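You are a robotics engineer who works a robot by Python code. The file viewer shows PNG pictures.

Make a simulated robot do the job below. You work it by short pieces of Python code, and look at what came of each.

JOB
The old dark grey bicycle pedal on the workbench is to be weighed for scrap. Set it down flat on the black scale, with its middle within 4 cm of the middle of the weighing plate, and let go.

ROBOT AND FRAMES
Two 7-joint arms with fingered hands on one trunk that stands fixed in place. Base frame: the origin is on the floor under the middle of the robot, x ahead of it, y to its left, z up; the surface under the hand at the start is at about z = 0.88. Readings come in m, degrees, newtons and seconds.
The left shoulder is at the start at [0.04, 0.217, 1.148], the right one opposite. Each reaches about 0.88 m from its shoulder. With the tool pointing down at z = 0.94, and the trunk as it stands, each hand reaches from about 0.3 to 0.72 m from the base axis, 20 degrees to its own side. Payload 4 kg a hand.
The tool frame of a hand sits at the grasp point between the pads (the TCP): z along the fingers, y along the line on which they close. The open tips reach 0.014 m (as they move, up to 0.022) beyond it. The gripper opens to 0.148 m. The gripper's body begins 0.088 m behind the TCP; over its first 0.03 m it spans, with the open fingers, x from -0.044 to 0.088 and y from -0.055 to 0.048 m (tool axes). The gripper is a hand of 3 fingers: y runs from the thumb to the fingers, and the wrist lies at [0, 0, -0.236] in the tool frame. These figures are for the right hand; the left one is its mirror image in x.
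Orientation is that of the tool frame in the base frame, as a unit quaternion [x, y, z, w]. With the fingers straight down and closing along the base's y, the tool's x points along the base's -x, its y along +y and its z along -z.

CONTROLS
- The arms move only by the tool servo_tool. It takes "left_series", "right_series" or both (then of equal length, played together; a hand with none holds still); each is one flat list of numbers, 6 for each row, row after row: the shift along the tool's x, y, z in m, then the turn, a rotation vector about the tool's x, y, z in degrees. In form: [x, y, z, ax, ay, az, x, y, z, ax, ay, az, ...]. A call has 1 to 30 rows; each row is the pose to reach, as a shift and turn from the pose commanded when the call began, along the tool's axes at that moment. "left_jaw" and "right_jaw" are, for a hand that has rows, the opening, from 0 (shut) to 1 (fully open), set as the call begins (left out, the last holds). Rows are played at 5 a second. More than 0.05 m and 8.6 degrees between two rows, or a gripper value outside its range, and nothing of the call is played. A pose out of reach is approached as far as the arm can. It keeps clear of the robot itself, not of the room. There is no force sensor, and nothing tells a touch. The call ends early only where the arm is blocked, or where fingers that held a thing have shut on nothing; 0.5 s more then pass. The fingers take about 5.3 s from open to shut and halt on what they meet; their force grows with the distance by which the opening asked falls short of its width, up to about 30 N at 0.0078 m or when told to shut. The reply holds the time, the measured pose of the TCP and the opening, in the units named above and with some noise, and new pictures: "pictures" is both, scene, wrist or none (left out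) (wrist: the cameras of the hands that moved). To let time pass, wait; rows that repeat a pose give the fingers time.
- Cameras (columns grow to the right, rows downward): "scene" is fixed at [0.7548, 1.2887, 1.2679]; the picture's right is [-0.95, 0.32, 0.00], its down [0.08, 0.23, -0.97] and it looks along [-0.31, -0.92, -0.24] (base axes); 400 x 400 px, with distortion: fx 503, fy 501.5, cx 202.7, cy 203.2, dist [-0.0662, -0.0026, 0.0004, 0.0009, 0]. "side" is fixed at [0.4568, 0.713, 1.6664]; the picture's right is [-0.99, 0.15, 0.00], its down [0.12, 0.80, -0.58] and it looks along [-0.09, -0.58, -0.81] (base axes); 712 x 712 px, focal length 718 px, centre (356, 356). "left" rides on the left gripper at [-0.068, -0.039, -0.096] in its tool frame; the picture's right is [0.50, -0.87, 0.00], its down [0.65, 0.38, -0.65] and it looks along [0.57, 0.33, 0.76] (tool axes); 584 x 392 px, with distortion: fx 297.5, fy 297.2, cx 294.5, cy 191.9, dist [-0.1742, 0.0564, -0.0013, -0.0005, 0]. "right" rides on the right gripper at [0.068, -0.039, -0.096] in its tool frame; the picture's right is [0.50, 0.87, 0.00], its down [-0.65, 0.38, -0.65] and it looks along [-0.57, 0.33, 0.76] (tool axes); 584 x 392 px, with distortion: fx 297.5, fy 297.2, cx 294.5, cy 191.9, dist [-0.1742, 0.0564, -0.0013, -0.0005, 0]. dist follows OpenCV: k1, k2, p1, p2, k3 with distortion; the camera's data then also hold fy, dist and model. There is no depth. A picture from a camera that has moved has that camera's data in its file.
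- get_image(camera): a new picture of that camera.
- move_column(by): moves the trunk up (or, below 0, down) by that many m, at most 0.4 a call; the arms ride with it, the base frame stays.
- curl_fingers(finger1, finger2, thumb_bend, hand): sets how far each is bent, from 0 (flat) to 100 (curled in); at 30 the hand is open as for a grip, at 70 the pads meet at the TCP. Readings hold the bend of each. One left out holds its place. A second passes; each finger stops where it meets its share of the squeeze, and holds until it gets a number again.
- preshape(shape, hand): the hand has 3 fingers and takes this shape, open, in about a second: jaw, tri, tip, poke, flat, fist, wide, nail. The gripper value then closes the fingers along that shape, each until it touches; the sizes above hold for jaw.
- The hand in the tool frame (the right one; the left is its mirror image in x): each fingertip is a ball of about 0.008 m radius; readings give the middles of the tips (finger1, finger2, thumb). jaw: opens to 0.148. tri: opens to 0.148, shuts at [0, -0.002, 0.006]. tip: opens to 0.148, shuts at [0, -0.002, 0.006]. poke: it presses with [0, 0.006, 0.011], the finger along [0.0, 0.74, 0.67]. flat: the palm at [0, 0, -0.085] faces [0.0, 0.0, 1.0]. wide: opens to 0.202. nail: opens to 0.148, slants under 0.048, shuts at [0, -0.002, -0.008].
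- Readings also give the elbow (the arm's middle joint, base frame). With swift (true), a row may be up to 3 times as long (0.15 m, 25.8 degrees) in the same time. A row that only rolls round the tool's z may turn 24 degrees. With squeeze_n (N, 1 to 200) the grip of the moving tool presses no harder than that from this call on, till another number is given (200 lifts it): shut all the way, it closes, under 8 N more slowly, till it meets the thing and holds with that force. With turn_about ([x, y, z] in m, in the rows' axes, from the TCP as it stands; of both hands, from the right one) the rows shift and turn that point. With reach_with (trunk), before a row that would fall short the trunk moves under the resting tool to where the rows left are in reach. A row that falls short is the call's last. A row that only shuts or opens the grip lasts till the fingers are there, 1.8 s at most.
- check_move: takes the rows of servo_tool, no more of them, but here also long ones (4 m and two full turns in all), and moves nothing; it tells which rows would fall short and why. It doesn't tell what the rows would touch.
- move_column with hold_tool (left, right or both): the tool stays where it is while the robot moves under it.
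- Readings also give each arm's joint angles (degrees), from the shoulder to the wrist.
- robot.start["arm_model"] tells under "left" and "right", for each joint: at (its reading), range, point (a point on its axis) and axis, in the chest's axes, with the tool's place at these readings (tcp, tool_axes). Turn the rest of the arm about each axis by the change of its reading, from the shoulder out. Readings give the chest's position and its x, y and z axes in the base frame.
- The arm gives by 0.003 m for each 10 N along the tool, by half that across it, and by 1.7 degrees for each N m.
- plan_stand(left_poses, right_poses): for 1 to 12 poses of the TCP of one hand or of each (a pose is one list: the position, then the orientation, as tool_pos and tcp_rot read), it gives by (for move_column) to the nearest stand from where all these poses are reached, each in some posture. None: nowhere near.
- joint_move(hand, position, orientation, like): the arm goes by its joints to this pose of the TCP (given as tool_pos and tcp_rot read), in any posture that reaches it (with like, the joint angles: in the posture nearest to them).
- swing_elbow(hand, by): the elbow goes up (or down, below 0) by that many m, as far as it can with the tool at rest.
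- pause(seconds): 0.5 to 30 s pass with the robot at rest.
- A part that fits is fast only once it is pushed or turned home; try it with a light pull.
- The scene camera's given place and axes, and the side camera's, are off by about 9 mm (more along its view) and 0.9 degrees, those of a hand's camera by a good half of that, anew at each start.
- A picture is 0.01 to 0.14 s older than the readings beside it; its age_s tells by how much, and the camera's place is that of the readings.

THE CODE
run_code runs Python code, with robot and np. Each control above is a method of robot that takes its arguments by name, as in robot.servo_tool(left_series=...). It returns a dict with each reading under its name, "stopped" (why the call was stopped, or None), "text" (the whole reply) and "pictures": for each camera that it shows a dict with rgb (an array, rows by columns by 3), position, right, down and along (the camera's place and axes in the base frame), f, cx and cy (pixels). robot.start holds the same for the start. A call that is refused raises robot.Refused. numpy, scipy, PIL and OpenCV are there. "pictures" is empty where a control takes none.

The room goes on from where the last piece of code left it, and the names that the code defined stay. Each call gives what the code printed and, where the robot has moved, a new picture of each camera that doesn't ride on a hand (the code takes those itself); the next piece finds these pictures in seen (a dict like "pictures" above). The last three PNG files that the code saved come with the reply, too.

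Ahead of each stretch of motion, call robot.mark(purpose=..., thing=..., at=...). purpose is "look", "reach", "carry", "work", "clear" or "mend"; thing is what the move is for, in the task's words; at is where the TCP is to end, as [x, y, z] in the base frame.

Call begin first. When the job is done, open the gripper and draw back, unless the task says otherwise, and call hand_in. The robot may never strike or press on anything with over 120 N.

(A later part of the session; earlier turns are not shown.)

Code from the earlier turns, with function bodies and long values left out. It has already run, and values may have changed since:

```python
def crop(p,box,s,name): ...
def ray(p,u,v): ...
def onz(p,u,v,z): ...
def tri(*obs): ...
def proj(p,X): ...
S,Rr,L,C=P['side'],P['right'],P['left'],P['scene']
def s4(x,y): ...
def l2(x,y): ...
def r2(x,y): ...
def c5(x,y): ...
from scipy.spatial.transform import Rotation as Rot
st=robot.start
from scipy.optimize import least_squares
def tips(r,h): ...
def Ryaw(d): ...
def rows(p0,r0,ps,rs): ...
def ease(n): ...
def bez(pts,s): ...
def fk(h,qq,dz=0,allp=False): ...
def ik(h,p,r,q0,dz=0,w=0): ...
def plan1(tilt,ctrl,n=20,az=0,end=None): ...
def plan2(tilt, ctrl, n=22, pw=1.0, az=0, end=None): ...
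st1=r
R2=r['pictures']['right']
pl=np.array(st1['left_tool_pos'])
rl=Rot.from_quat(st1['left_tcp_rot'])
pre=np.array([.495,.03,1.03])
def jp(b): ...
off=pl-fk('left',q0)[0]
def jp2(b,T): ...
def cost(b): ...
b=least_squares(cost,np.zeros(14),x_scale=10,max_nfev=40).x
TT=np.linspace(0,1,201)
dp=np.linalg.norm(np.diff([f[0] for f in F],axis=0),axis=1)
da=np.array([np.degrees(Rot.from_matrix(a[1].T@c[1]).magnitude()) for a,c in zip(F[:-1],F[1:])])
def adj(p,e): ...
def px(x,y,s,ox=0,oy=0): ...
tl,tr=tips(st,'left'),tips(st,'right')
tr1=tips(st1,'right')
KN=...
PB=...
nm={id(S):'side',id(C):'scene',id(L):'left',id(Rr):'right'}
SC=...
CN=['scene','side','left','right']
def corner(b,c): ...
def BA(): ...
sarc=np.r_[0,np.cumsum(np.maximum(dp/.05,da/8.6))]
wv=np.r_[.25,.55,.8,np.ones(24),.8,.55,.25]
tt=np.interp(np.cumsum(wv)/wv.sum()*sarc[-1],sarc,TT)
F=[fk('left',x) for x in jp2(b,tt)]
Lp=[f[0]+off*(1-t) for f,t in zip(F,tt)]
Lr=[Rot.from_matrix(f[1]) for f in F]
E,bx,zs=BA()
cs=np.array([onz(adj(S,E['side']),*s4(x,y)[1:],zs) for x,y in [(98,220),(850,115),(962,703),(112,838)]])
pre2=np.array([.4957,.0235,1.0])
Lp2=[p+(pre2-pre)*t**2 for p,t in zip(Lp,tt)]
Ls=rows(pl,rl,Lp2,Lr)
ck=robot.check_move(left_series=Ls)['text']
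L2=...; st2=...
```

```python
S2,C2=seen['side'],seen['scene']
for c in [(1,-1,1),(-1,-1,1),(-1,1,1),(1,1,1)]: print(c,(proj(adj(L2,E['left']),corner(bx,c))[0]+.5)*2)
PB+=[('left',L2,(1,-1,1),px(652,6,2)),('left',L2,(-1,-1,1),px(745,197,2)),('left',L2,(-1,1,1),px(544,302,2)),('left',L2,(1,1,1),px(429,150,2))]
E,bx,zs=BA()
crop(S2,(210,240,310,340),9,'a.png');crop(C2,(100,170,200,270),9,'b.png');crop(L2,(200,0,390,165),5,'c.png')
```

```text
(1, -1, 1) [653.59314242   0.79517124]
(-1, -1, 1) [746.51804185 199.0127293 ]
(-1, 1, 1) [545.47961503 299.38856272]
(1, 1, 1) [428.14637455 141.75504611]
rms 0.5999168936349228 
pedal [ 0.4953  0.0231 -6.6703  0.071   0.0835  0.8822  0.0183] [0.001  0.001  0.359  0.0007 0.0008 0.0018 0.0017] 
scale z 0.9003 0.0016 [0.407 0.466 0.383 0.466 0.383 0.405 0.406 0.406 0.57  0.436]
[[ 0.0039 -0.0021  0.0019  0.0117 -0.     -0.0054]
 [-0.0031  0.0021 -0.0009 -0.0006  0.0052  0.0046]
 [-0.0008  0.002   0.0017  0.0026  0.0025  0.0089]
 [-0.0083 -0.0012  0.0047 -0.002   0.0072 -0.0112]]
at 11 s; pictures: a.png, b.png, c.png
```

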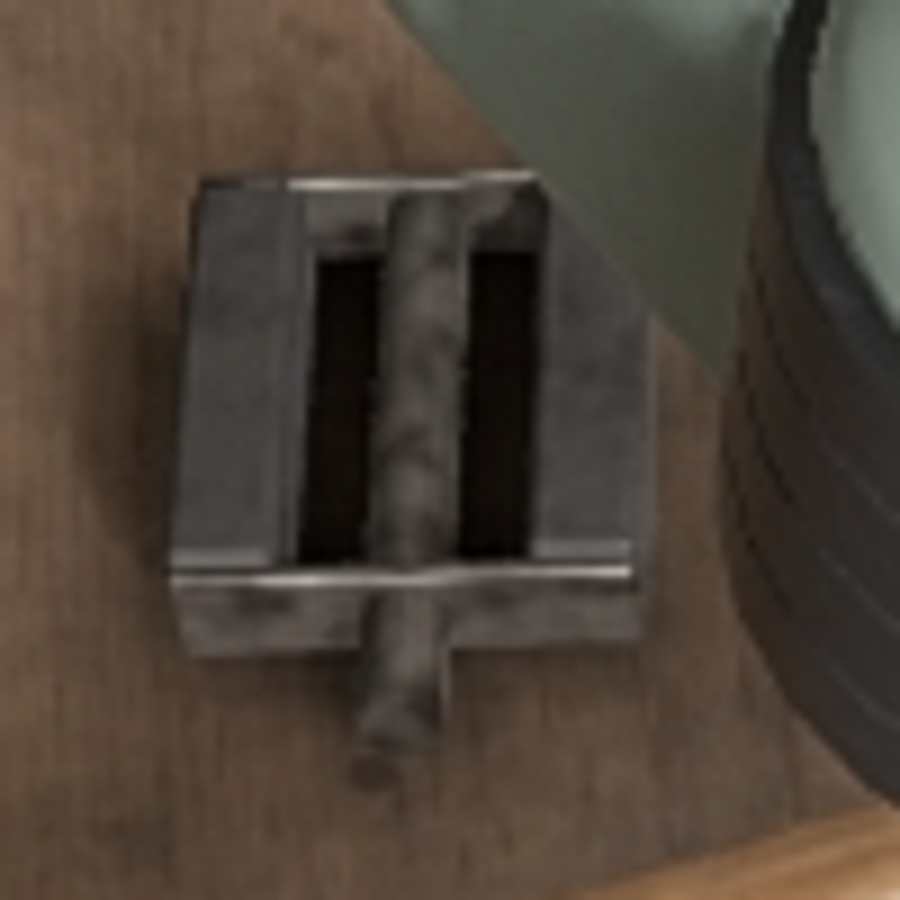

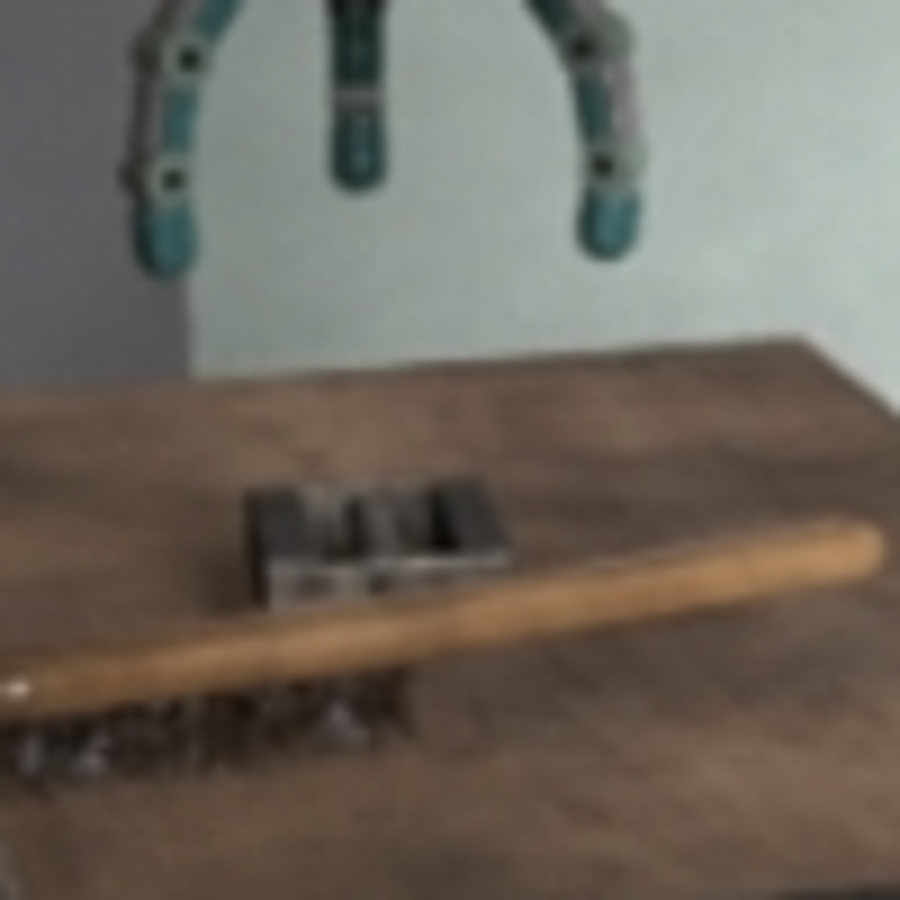

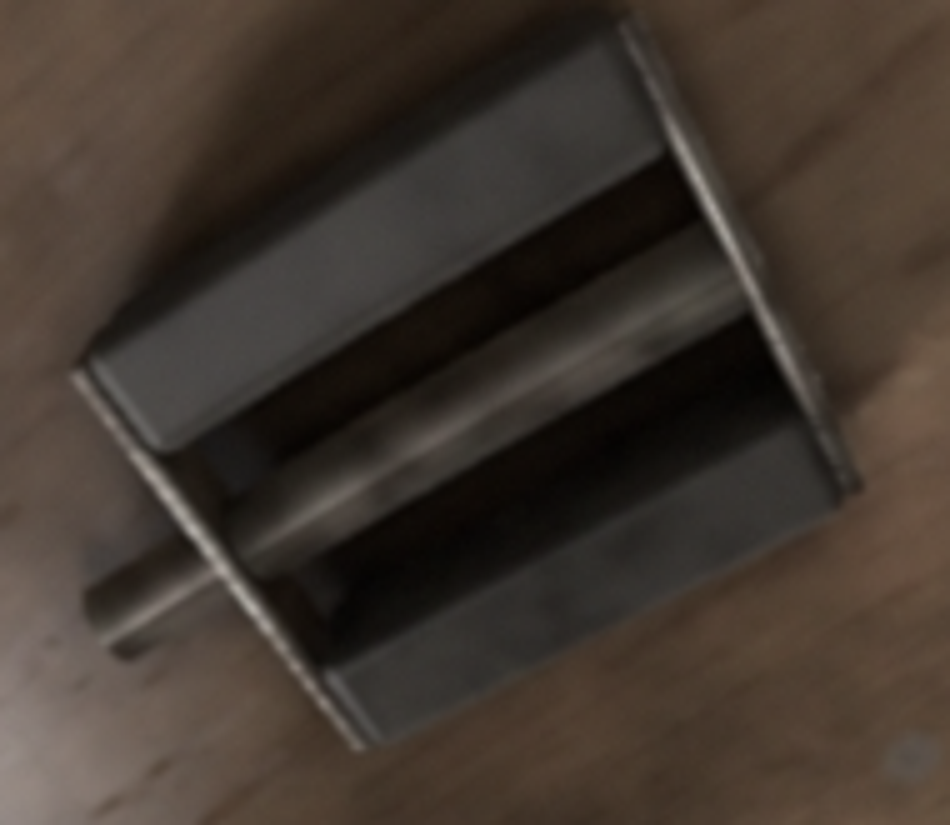

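```python
def cur(r): return np.array(r['left_tool_pos']),Rot.from_quat(r['left_tcp_rot'])
p0,r0=cur(st2)
G=np.array([.4953,.0231,.8985]);RG=Ryaw(-6.8)
robot.mark(purpose="reach",thing="old dark grey bicycle pedal",at=[float(x) for x in G])
r=robot.servo_tool(left_series=rows(p0,r0,[bez([p0,G],x) for x in ease(7)],[RG]*7),left_jaw=.76,pictures='wrist');st3=r
print(r['text'])
L3=r['pictures']['left'];crop(L3,(0,0,584,392),2,'a.png')
for c in [(1,-1,1),(-1,-1,1),(-1,1,1),(1,1,1),(1,-1,0),(1,1,0)]: print(c,(proj(adj(L3,E['left']),corner(bx,c))[0]+.5)*2)
```

```text
time: 12.8
left_tool_pos: [0.4954, 0.0237, 0.9016]
left_tcp_rot: [0.061, 0.998, 0.001, 0.0]
left_gripper_width: 0.1111
left_shape: jaw
left_bend: [39.0, 39.0, 41.0]
left_fingertips: [[-0.0559, 0.0326, 0.0065], [0.0563, 0.0314, 0.0062], [0.0009, -0.0636, 0.0057]]
left_joint angles: [83.8, 15.6, -81.5, 93.3, -136.7, 119.8, -60.8]
left_elbow: [0.3996, 0.2882, 1.106]
right_tool_pos: [0.4188, -0.2833, 1.1191]
right_tcp_rot: [0.0, 1.0, -0.001, -0.001]
right_gripper_width: 0.148
right_shape: jaw
right_bend: [30.0, 30.0, 30.0]
right_fingertips: [[0.0713, 0.0403, 0.0063], [-0.0711, 0.0409, 0.0054], [-0.0001, -0.0824, 0.0063]]
right_joint angles: [131.4, 52.0, -106.3, 107.4, -103.8, 122.5, 101.7]
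right_elbow: [0.2293, -0.4839, 1.2999]
left joints allow a turn about the tool's z of: [120.0, -250.0]
trunk travel left (down, up): [-0.313, 0.192]
chest position: [0.0047, -0.0018, 1.1426]
chest axes: [[1.0, 0.0, -0.0045], [0.0, 1.0, 0.0012], [0.0045, -0.0012, 1.0]]
(1, -1, 1) [712.81281277 102.42011906]
(-1, -1, 1) [838.14134247 395.46522679]
(-1, 1, 1) [526.81388826 516.74610878]
(1, 1, 1) [327.15937115 328.37023684]
(1, -1, 0) [694.75058086  76.07748398]
(1, 1, 0) [354.13104352 281.06008604]
at 13 s; pictures: scene, side, a.png
```

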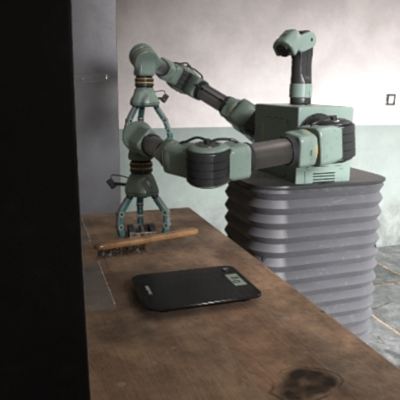

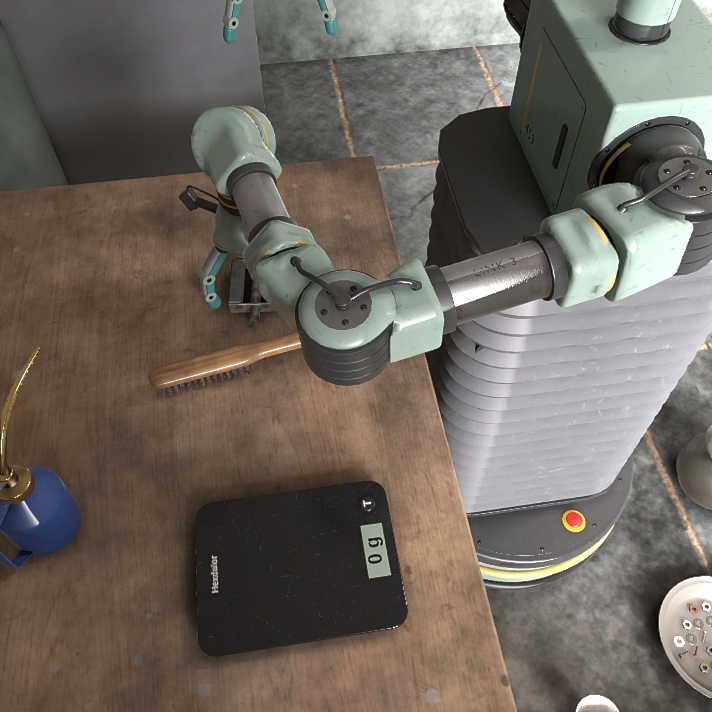

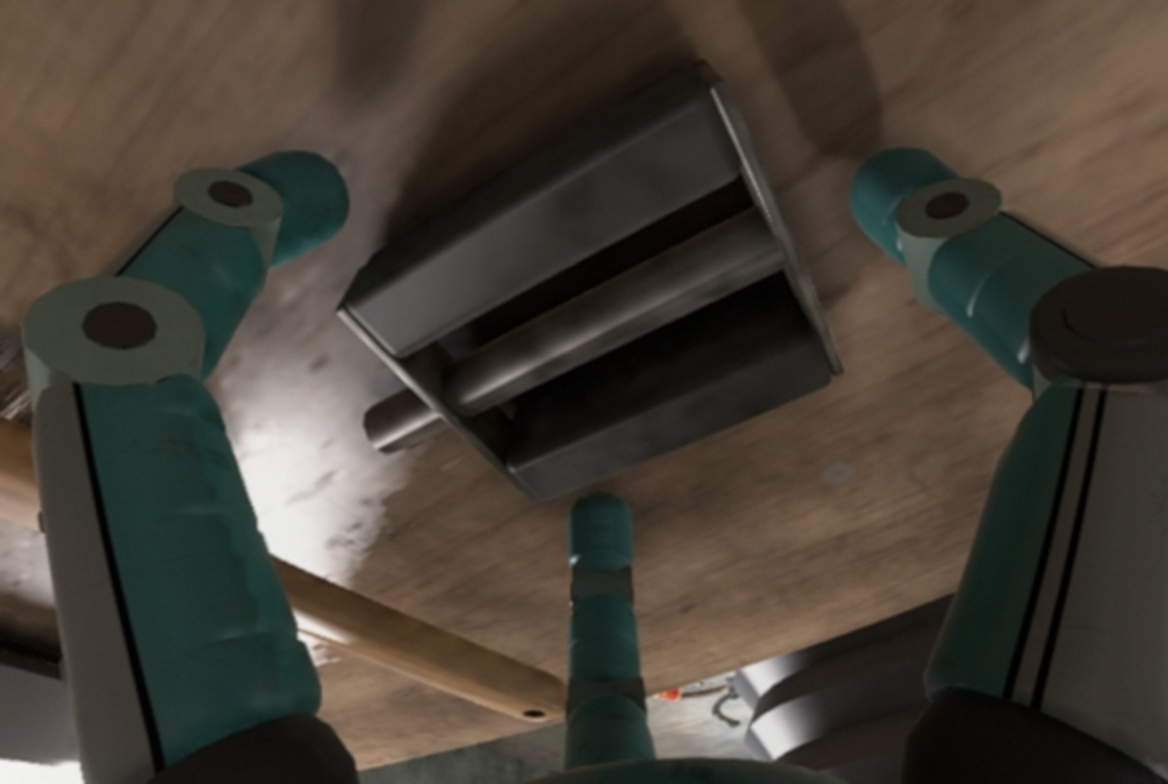

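```python
r=robot.get_image(camera='left');print(r['text']);print(L3['age_s'],L3['position'])
L3=r['pictures']['left'];crop(L3,(0,0,584,392),2,'a.png');print(L3['position'])
for c in [(1,-1,1),(-1,-1,1),(-1,1,1),(1,1,1),(1,-1,0),(1,1,0)]: print(c,(proj(adj(L3,E['left']),corner(bx,c))[0]+.5)*2)
crop(seen['scene'],(100,170,200,270),9,'b.png')
```

```text
taken
0.018 [ 0.5585 -0.0236  0.9958]
[ 0.5585 -0.0236  0.9958]
(1, -1, 1) [712.81281277 102.42011906]
(-1, -1, 1) [838.14134247 395.46522679]
(-1, 1, 1) [526.81388826 516.74610878]
(1, 1, 1) [327.15937115 328.37023684]
(1, -1, 0) [694.75058086  76.07748398]
(1, 1, 0) [354.13104352 281.06008604]
at 13 s; pictures: a.png, b.png
```

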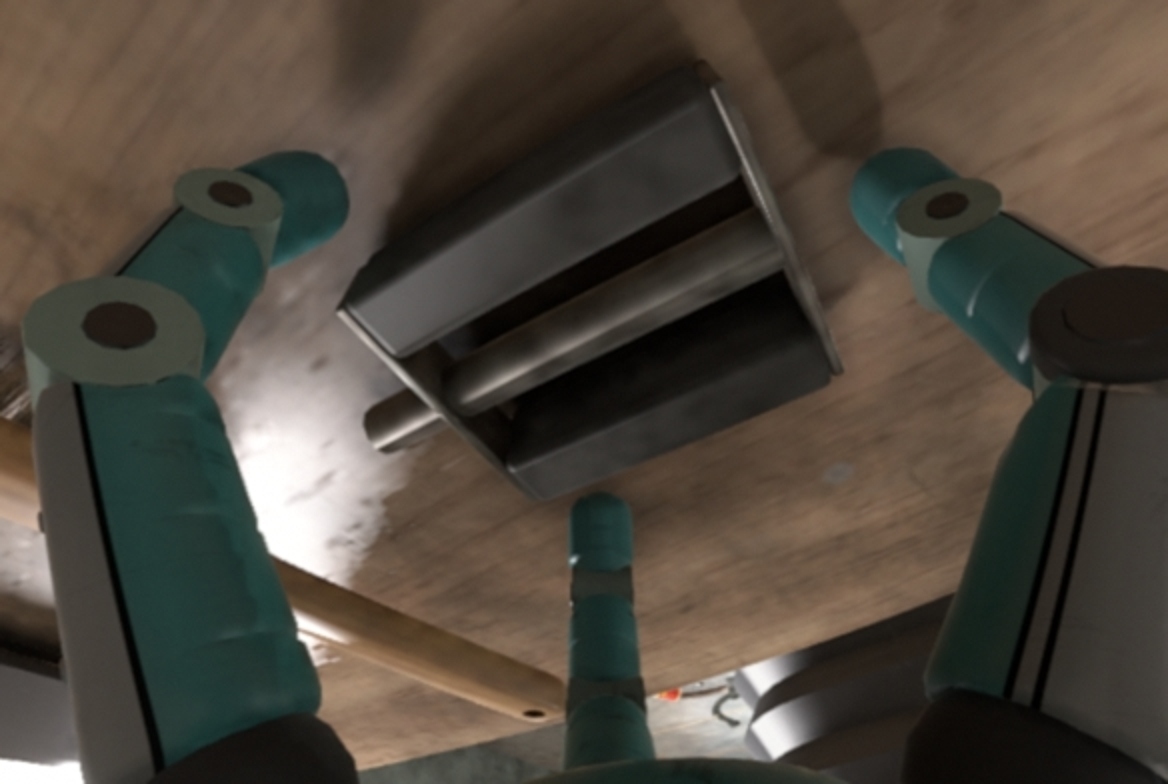

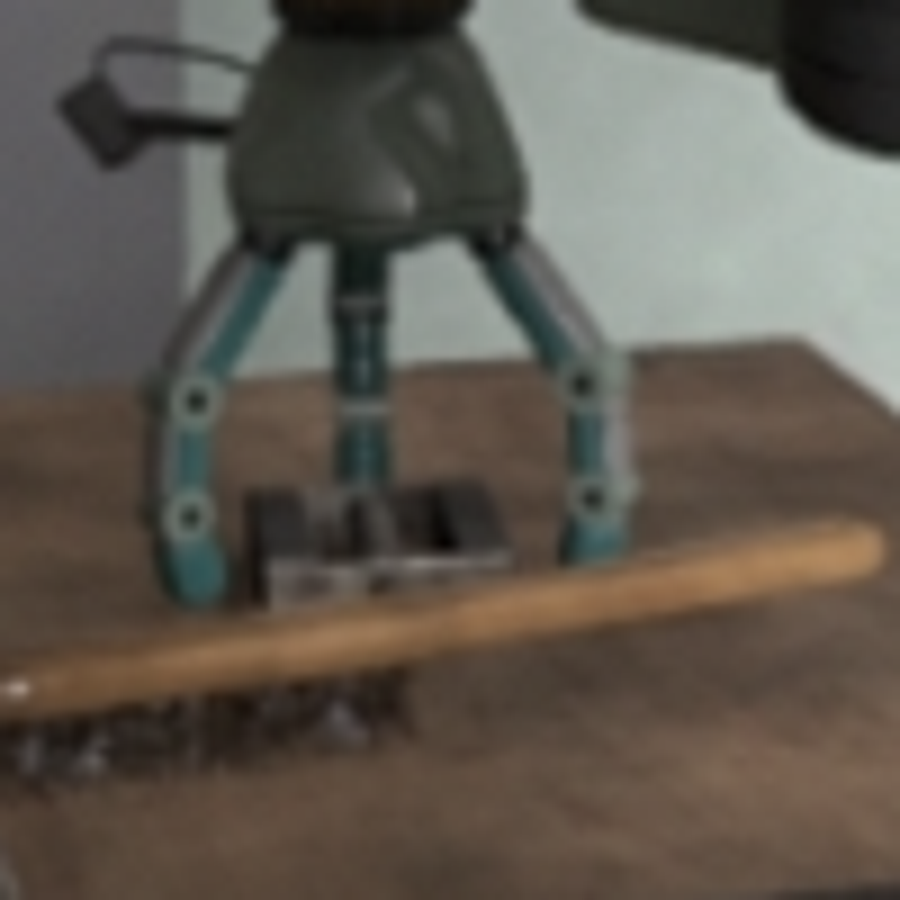

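```python
ob=[((1,-1,1),(720,82)),((-1,-1,1),(844,374)),((-1,1,1),(535,503)),((1,1,1),(337,312)),((1,-1,0),(704,60))]
for z in (.896,.899,.902):
    X=np.array([onz(adj(L3,E['left']),*px(*uv,2),z) for c,uv in ob[:4]]);print(z,X.mean(0).round(4),np.linalg.norm(X-np.roll(X,1,0),axis=1).round(4))
for LL,s_ in ((L,st),(L2,st2),(L3,st3)):
    p,rq=cur(s_);print(rq.inv().apply(LL['position']-p).round(4))
PB+=[('left',L3,c,px(*uv,2)) for c,uv in ob]
E,bx,zs=BA()
print('tcp by camera',L3['position']-cur(st3)[1].apply([-.068,-.039,-.096]))
```

```text
0.896 [0.4953 0.021  0.896 ] [0.0849 0.071  0.085  0.0723]
0.899 [0.4972 0.0197 0.899 ] [0.0824 0.0689 0.0824 0.0701]
0.902 [0.499  0.0184 0.902 ] [0.0798 0.0668 0.0799 0.068 ]
[-0.0697 -0.0398 -0.0968]
[-0.0683 -0.0376 -0.0973]
[-0.0684 -0.0391 -0.0943]
rms 0.7646507186491998 
pedal [ 0.4952  0.0219 -6.6285  0.0718  0.0848  0.8815  0.0173] [0.0009 0.001  0.3047 0.0006 0.0007 0.0016 0.0013] 
scale z 0.898 0.0016 [0.407 0.464 0.383 0.464 0.383 0.403 0.407 0.403 0.57  0.434]
[[ 0.0024 -0.0024 -0.0005  0.0106  0.0009 -0.0034]
 [-0.0029  0.0029  0.0018  0.0007  0.0044  0.0051]
 [-0.0024  0.0056  0.      0.0149  0.0087  0.0164]
 [-0.0081 -0.0012  0.0043  0.0012  0.004  -0.012 ]]
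tcp by camera [0.4957677  0.02358295 0.89988636]
at 13 s; pictures: none, as the robot has not moved
```

```python
p0=np.array([.4956,.0236,.8999]);r0=RG
G=np.array([.4957,.0207,.8967])
robot.mark(purpose="reach",thing="old dark grey bicycle pedal",at=[float(x) for x in G])
r=robot.servo_tool(left_series=rows(p0,r0,[G]*7,[RG]*7),left_jaw=.47,squeeze_n=20,pictures='wrist');st4=r
print(r['text'])
L4=r['pictures']['left'];crop(L4,(0,0,584,392),2,'a.png')
```

```text
time: 14.3
left_tool_pos: [0.4948, 0.0198, 0.8966]
left_tcp_rot: [0.061, 0.998, 0.001, 0.0]
left_gripper_width: 0.0818
left_shape: jaw
left_bend: [49.0, 49.0, 47.0]
left_fingertips: [[-0.0419, 0.0218, 0.0054], [0.0421, 0.0213, 0.0054], [-0.0004, -0.051, 0.0061]]
left_joint angles: [83.5, 15.1, -81.7, 92.8, -136.9, 119.4, -60.6]
left_elbow: [0.3982, 0.2829, 1.1058]
right_tool_pos: [0.4189, -0.2832, 1.1192]
right_tcp_rot: [0.0, 1.0, -0.001, -0.001]
right_gripper_width: 0.148
right_shape: jaw
right_bend: [30.0, 30.0, 30.0]
right_fingertips: [[0.0713, 0.0403, 0.0063], [-0.0711, 0.0409, 0.0054], [-0.0001, -0.0824, 0.0063]]
right_joint angles: [131.4, 51.9, -106.3, 107.4, -103.8, 122.5, 101.6]
right_elbow: [0.2293, -0.4839, 1.2999]
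left joints allow a turn about the tool's z of: [120.0, -250.0]
trunk travel left (down, up): [-0.313, 0.192]
chest position: [0.0047, -0.0017, 1.1426]
chest axes: [[1.0, 0.0, -0.0045], [0.0, 1.0, 0.001], [0.0045, -0.001, 1.0]]
at 14 s; pictures: scene, side, a.png
```

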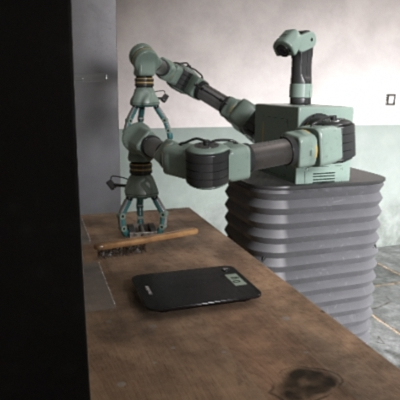

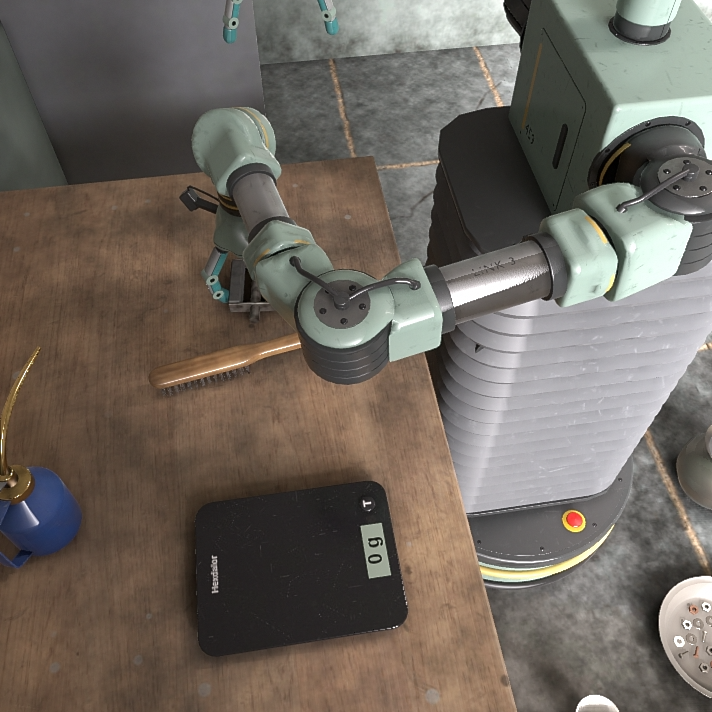

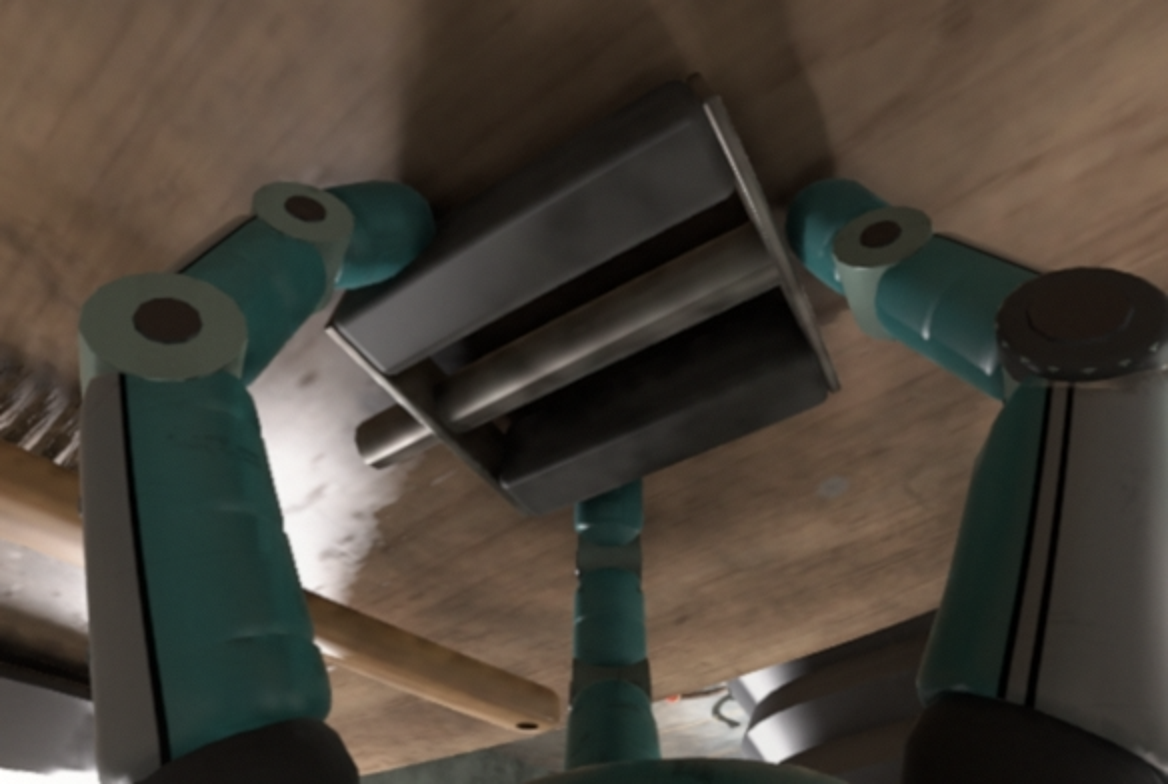

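```python
PL=np.array([.489,.428,.915])
up=np.array([.4955,.028,.975])
path=[bez([G,G+[0,0,.05],up],x) for x in ease(6)]
over=PL+[0,0,.03]
path2=[bez([up,[.495,.12,1.01],[.489,.428,1.03],over],x) for x in ease(16)]
ck=robot.check_move(left_series=rows(G,RG,path+path2+[PL],[RG]*23))['text'];print(ck)
robot.mark(purpose="carry",thing="bicycle pedal to the black scale",at=[float(x) for x in PL])
r=robot.servo_tool(left_series=rows(G,RG,path,[RG]*6),pictures='wrist');st5=r
print(r['text'])
L5=r['pictures']['left'];crop(L5,(0,0,584,392),2,'a.png')
```

```text
every row is in reach
left fingertips at the last pose, as now bent (base frame): [[0.533, 0.444, 0.91], [0.45, 0.453, 0.91], [0.483, 0.377, 0.91]]
time: 15.9
left_tool_pos: [0.4954, 0.0247, 0.9785]
left_tcp_rot: [0.061, 0.998, 0.0, 0.0]
left_gripper_width: 0.0817
left_shape: jaw
left_bend: [49.0, 49.0, 47.0]
left_fingertips: [[-0.0419, 0.0218, 0.0054], [0.0416, 0.0218, 0.0058], [0.0004, -0.0499, 0.006]]
left_joint angles: [92.9, 15.8, -80.5, 92.3, -130.6, 124.5, -63.5]
left_elbow: [0.4015, 0.2848, 1.1647]
right_tool_pos: [0.4189, -0.2832, 1.1191]
right_tcp_rot: [0.0, 1.0, -0.001, -0.001]
right_gripper_width: 0.148
right_shape: jaw
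right_bend: [30.0, 30.0, 30.0]
right_fingertips: [[0.0713, 0.0403, 0.0063], [-0.0711, 0.0409, 0.0054], [-0.0001, -0.0824, 0.0063]]
right_joint angles: [131.4, 51.9, -106.3, 107.4, -103.8, 122.6, 101.7]
right_elbow: [0.2293, -0.4839, 1.2999]
left joints allow a turn about the tool's z of: [120.0, -250.0]
trunk travel left (down, up): [-0.313, 0.192]
chest position: [0.0048, -0.0018, 1.1425]
chest axes: [[1.0, 0.0, -0.0046], [0.0, 1.0, 0.0011], [0.0046, -0.0011, 1.0]]
at 16 s; pictures: scene, side, a.png
```

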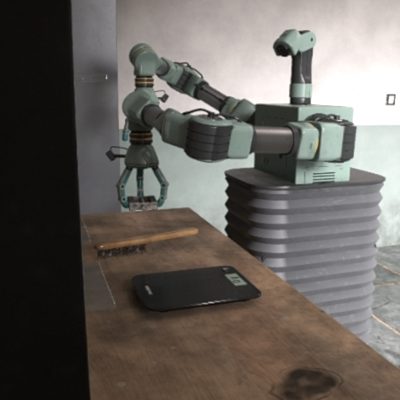

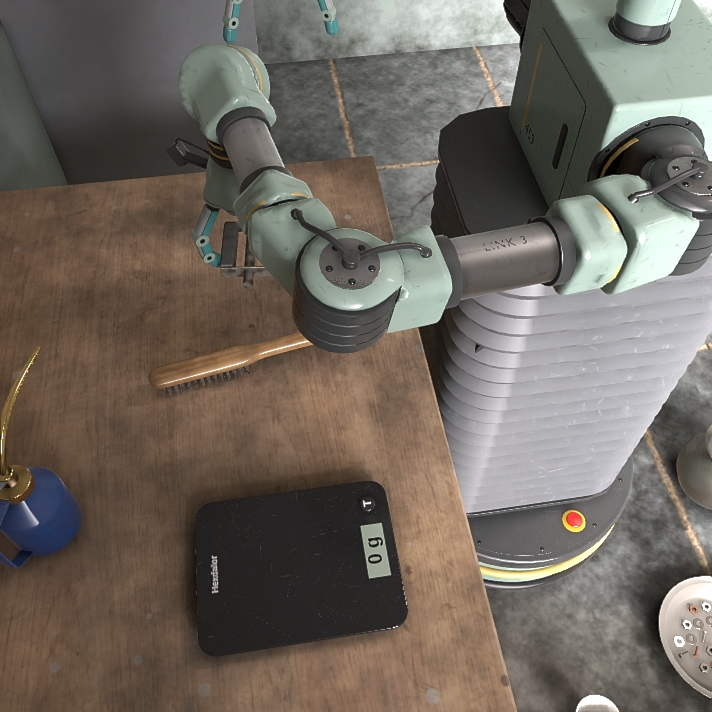

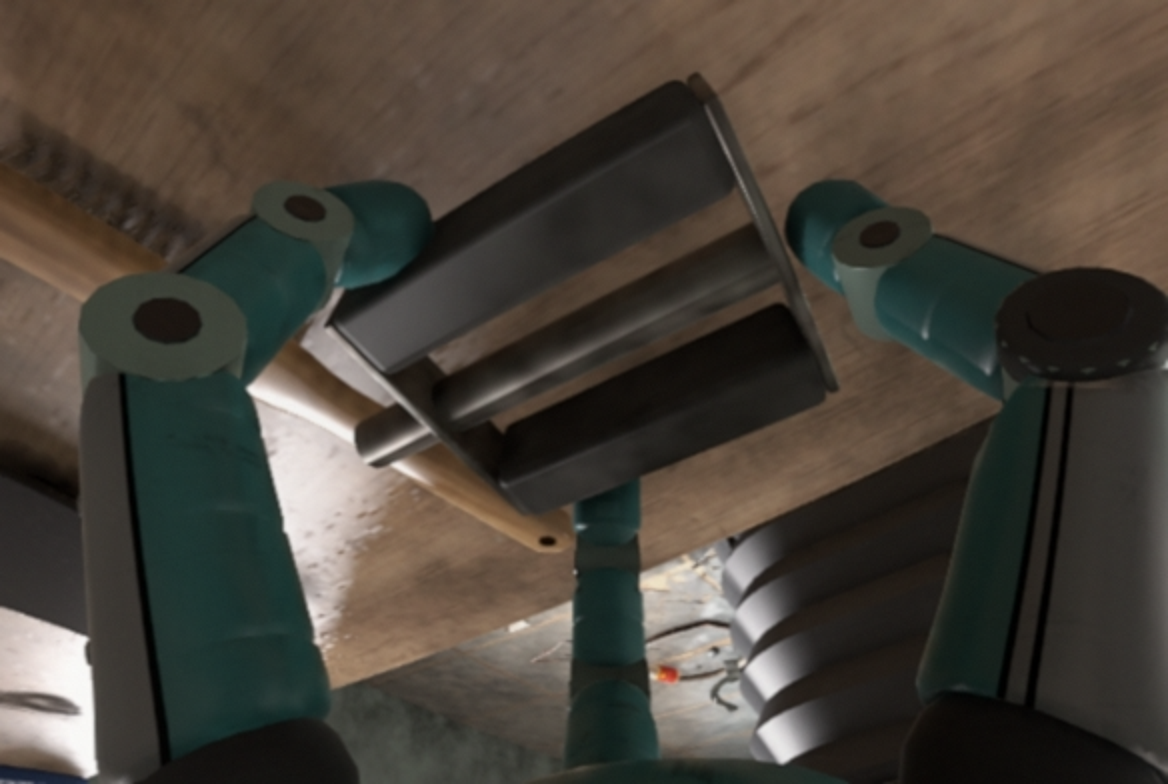

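```python
over=PL+[0,0,.010]
path2=[bez([up,[.495,.12,1.0],[.489,.428,1.03],over],x) for x in ease(18)]
r=robot.servo_tool(left_series=rows(up,RG,path2,[RG]*18),pictures='wrist');st6=r
print(r['text'])
L6=r['pictures']['left'];crop(L6,(0,0,584,392),2,'a.png')
for LL in (L4,L5,L6): print('tcp by camera',LL['position']-RG.apply([-.068,-.039,-.096]))
```

```text
time: 20.8
left_tool_pos: [0.4903, 0.4251, 0.9258]
left_tcp_rot: [0.061, 0.998, 0.0, 0.0]
left_gripper_width: 0.0811
left_shape: jaw
left_bend: [48.0, 49.0, 48.0]
left_fingertips: [[-0.0423, 0.0238, 0.0064], [0.0406, 0.0227, 0.0067], [0.0004, -0.0499, 0.006]]
left_joint angles: [91.6, 64.1, -88.7, 92.7, -126.4, 113.1, -105.4]
left_elbow: [0.2281, 0.5304, 1.1484]
right_tool_pos: [0.4172, -0.2824, 1.1193]
right_tcp_rot: [0.0, 1.0, -0.002, -0.001]
right_gripper_width: 0.148
right_shape: jaw
right_bend: [30.0, 30.0, 30.0]
right_fingertips: [[0.0713, 0.0403, 0.0063], [-0.0711, 0.0409, 0.0054], [-0.0001, -0.0824, 0.0063]]
right_joint angles: [131.2, 52.1, -106.4, 107.5, -103.8, 122.3, 101.7]
right_elbow: [0.2342, -0.4874, 1.3007]
left joints allow a turn about the tool's z of: [70.0, -300.0]
trunk travel left (down, up): [-0.313, 0.192]
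chest position: [0.0028, 0.0014, 1.1437]
chest axes: [[1.0, 0.0, -0.0042], [0.0, 1.0, -0.0006], [0.0042, 0.0006, 1.0]]
tcp by camera [0.4963961  0.01967712 0.8974    ]
tcp by camera [0.4949961  0.02787712 0.9769    ]
tcp by camera [0.4897961  0.42667712 0.9267    ]
at 21 s; pictures: scene, side, a.png
```

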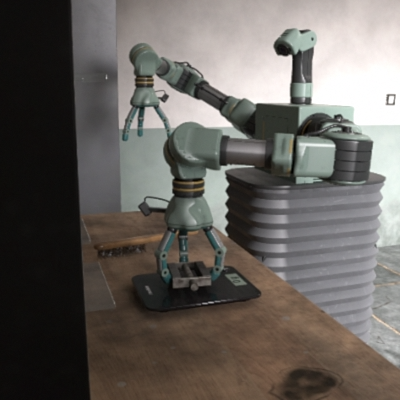

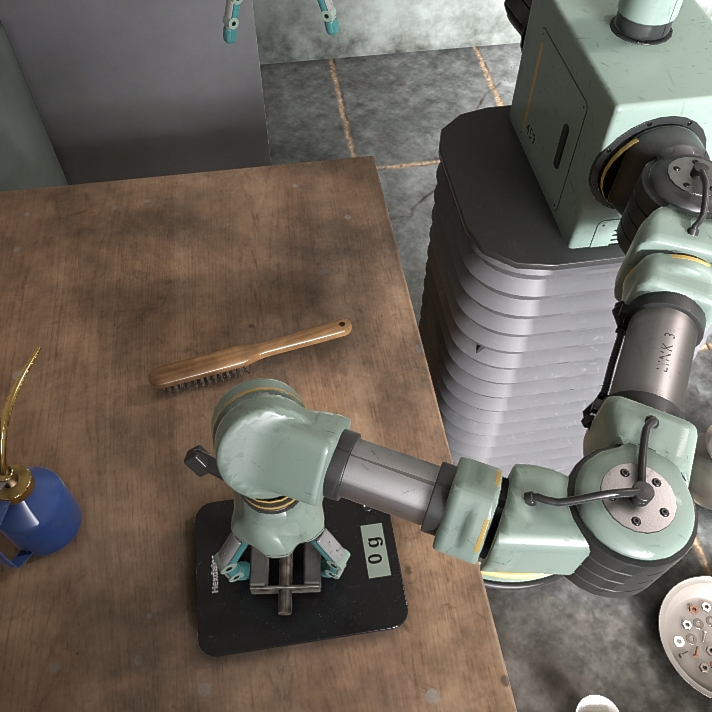

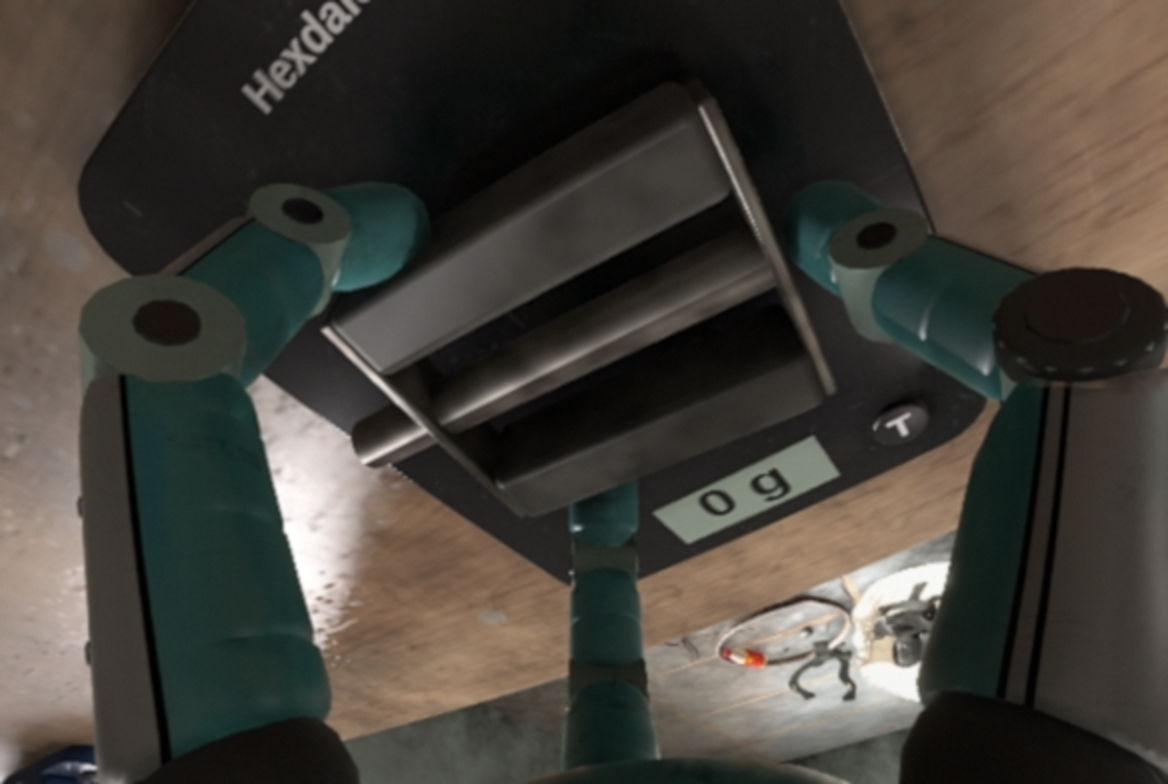

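```python
nm[id(L6)]='left'
for i,uv in enumerate([(652,512),(688,544),(841,475),(812,435)]): SC[i].append((L6,*px(*uv,2)))
SC.append([s4(192,573),(L6,*px(266,114,2))]);SC.append([s4(168,574),(L6,*px(241,88,2))])
E,bx,zs=BA()
A=lambda p,n:adj(p,E[n])
S6=seen['side']
print('bench spots',tri((A(L6,'left'),*px(66,247,2)),(A(S6,'side'),204.5,689.5)),tri((A(L6,'left'),*px(494,617,2)),(A(S6,'side'),432,695.5),(A(L,'left'),*px(435,218,2))))
print(tri((A(L4,'left'),*px(832,487,2)),(A(L2,'left'),*px(764,302,2)),(A(L3,'left'),*px(837,473,2))))
crop(seen['scene'],(130,230,270,320),7,'a.png')
```

```text
rms 0.7518413189739633 
pedal [ 0.4954  0.0222 -6.5224  0.0717  0.0847  0.8814  0.0172] [0.0009 0.0009 0.2692 0.0006 0.0006 0.0016 0.0013] 
scale z 0.9002 0.0012 [0.407 0.464 0.383 0.464 0.383 0.404 0.407 0.405 0.569 0.434 0.567 0.455 0.573 0.455]
[[ 0.0038 -0.004   0.0027  0.0097 -0.0003 -0.0044]
 [-0.0026  0.0031  0.002   0.0009  0.0042  0.0047]
 [-0.0026  0.0051  0.0005  0.0131  0.0082  0.0139]
 [-0.0083 -0.0014  0.0044 -0.0002  0.0048 -0.0119]]
bench spots (array([0.5872, 0.5442, 0.8813]), [0.0004, 0.0004]) (array([0.3627, 0.5846, 0.8813]), [0.0006, 0.0005, 0.001])
(array([0.3939, 0.0019, 0.8763]), [0.0006, 0.0007, 0.0006])
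at 21 s; pictures: a.png
```

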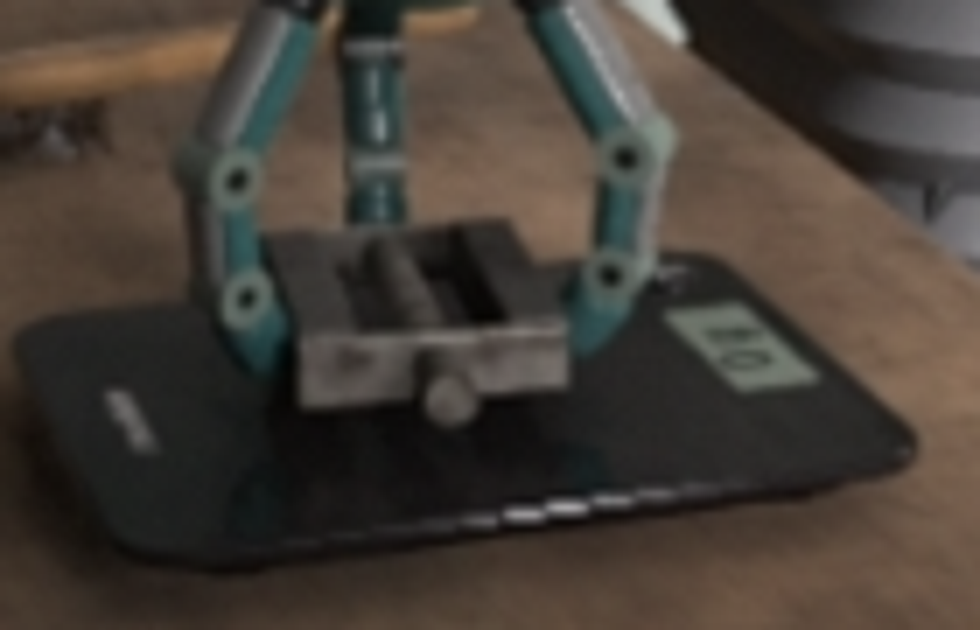

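```python
dn=over+[0,0,-.0105]
r=robot.servo_tool(left_series=rows(over,RG,[bez([over,dn],x) for x in (.4,.75,.93,1)],[RG]*4),pictures='wrist');st7=r
print(r['text'])
L7=r['pictures']['left'];crop(L7,(0,0,584,392),2,'a.png')
```

```text
time: 21.9
left_tool_pos: [0.4893, 0.4274, 0.9162]
left_tcp_rot: [0.06, 0.998, 0.0, 0.0]
left_gripper_width: 0.0811
left_shape: jaw
left_bend: [48.0, 49.0, 48.0]
left_fingertips: [[-0.0423, 0.0238, 0.0064], [0.0406, 0.0227, 0.0067], [0.0004, -0.0499, 0.006]]
left_joint angles: [90.3, 64.2, -88.6, 92.7, -126.2, 111.5, -104.7]
left_elbow: [0.225, 0.5342, 1.1473]
right_tool_pos: [0.4171, -0.2824, 1.1193]
right_tcp_rot: [0.0, 1.0, -0.002, -0.001]
right_gripper_width: 0.148
right_shape: jaw
right_bend: [30.0, 30.0, 30.0]
right_fingertips: [[0.0713, 0.0403, 0.0063], [-0.0711, 0.0409, 0.0054], [-0.0001, -0.0824, 0.0063]]
right_joint angles: [131.2, 52.1, -106.4, 107.5, -103.8, 122.3, 101.7]
right_elbow: [0.2342, -0.4874, 1.3007]
left joints allow a turn about the tool's z of: [70.0, -300.0]
trunk travel left (down, up): [-0.313, 0.192]
chest position: [0.0028, 0.0014, 1.1437]
chest axes: [[1.0, 0.0, -0.0041], [0.0, 1.0, -0.0006], [0.0041, 0.0006, 1.0]]
at 22 s; pictures: scene, side, a.png
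```

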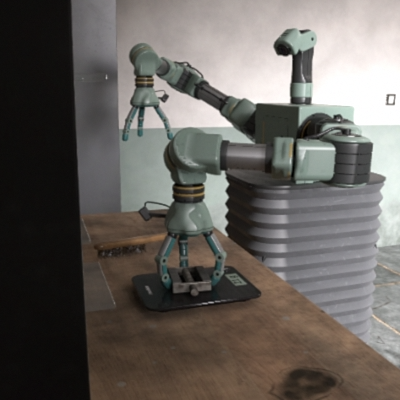

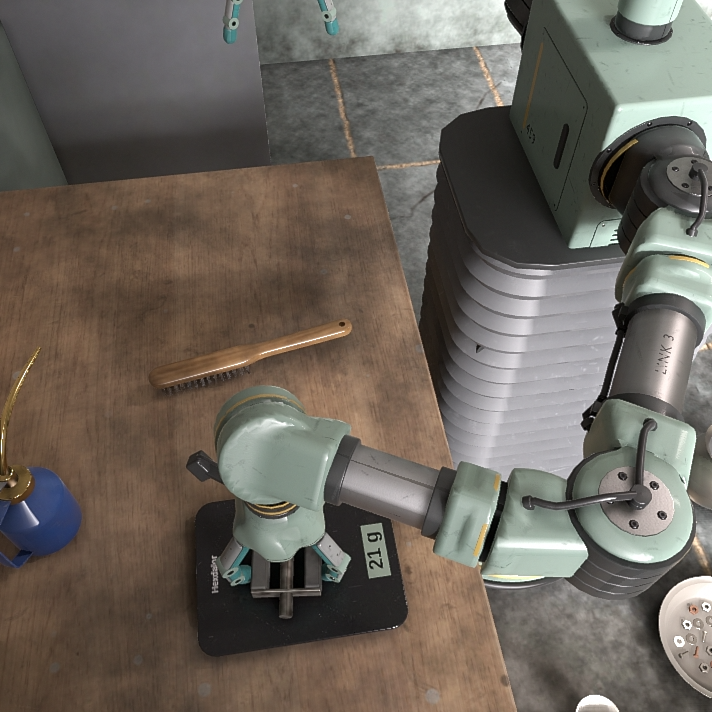

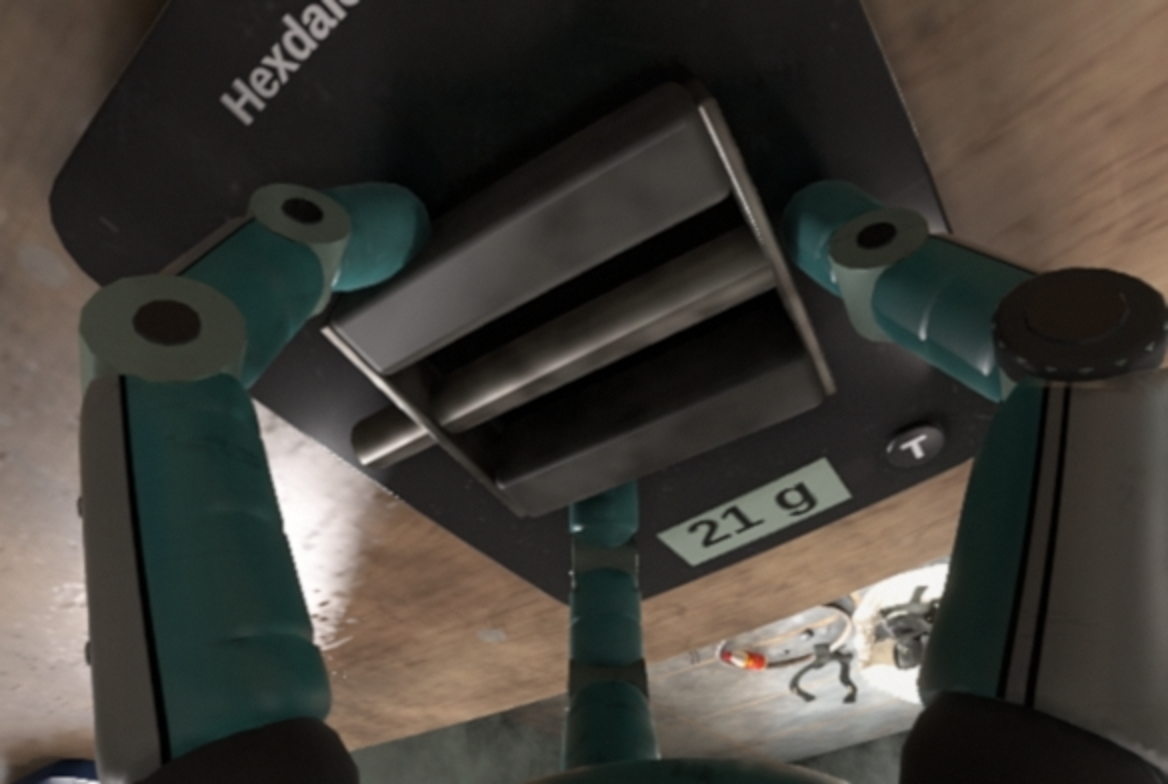

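```python
top=dn+[0,0,.14]
robot.mark(purpose="clear",thing="bicycle pedal on the black scale",at=[float(x) for x in top])
r=robot.servo_tool(left_series=[0.]*6,left_jaw=.77)
print(r['left_gripper_width'],r['left_fingertips'],r['stopped'])
if r['left_gripper_width']>.1:
    r=robot.servo_tool(left_series=rows(dn,RG,[bez([dn,top],x) for x in ease(8)],[RG]*8),pictures='wrist');st8=r
    print(r['text'])
    L8=r['pictures']['left'];crop(L8,(0,0,584,392),2,'a.png')
```

```text
0.1124 [[-0.0562, 0.0318, 0.0065], [0.0558, 0.0326, 0.006], [0.0, -0.065, 0.0062]] None
time: 25.5
left_tool_pos: [0.4887, 0.4292, 1.0547]
left_tcp_rot: [0.06, 0.998, 0.0, 0.001]
left_gripper_width: 0.1124
left_shape: jaw
left_bend: [39.0, 39.0, 40.0]
left_fingertips: [[-0.0562, 0.0318, 0.0065], [0.0558, 0.0326, 0.006], [0.0, -0.065, 0.0062]]
left_joint angles: [111.5, 60.9, -94.5, 86.4, -128.8, 132.2, -119.1]
left_elbow: [0.2303, 0.5228, 1.2172]
right_tool_pos: [0.4171, -0.2826, 1.1193]
right_tcp_rot: [0.0, 1.0, -0.002, -0.001]
right_gripper_width: 0.148
right_shape: jaw
right_bend: [30.0, 30.0, 30.0]
right_fingertips: [[0.0713, 0.0403, 0.0063], [-0.0711, 0.0409, 0.0054], [-0.0001, -0.0824, 0.0063]]
right_joint angles: [131.2, 52.0, -106.4, 107.5, -103.8, 122.3, 101.7]
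right_elbow: [0.2342, -0.4874, 1.3007]
left joints allow a turn about the tool's z of: [60.0, -310.0]
trunk travel left (down, up): [-0.313, 0.192]
chest position: [0.0026, 0.0011, 1.1437]
chest axes: [[1.0, 0.0, -0.0039], [0.0, 1.0, -0.0004], [0.0039, 0.0004, 1.0]]
at 25 s; pictures: scene, side, a.png
```

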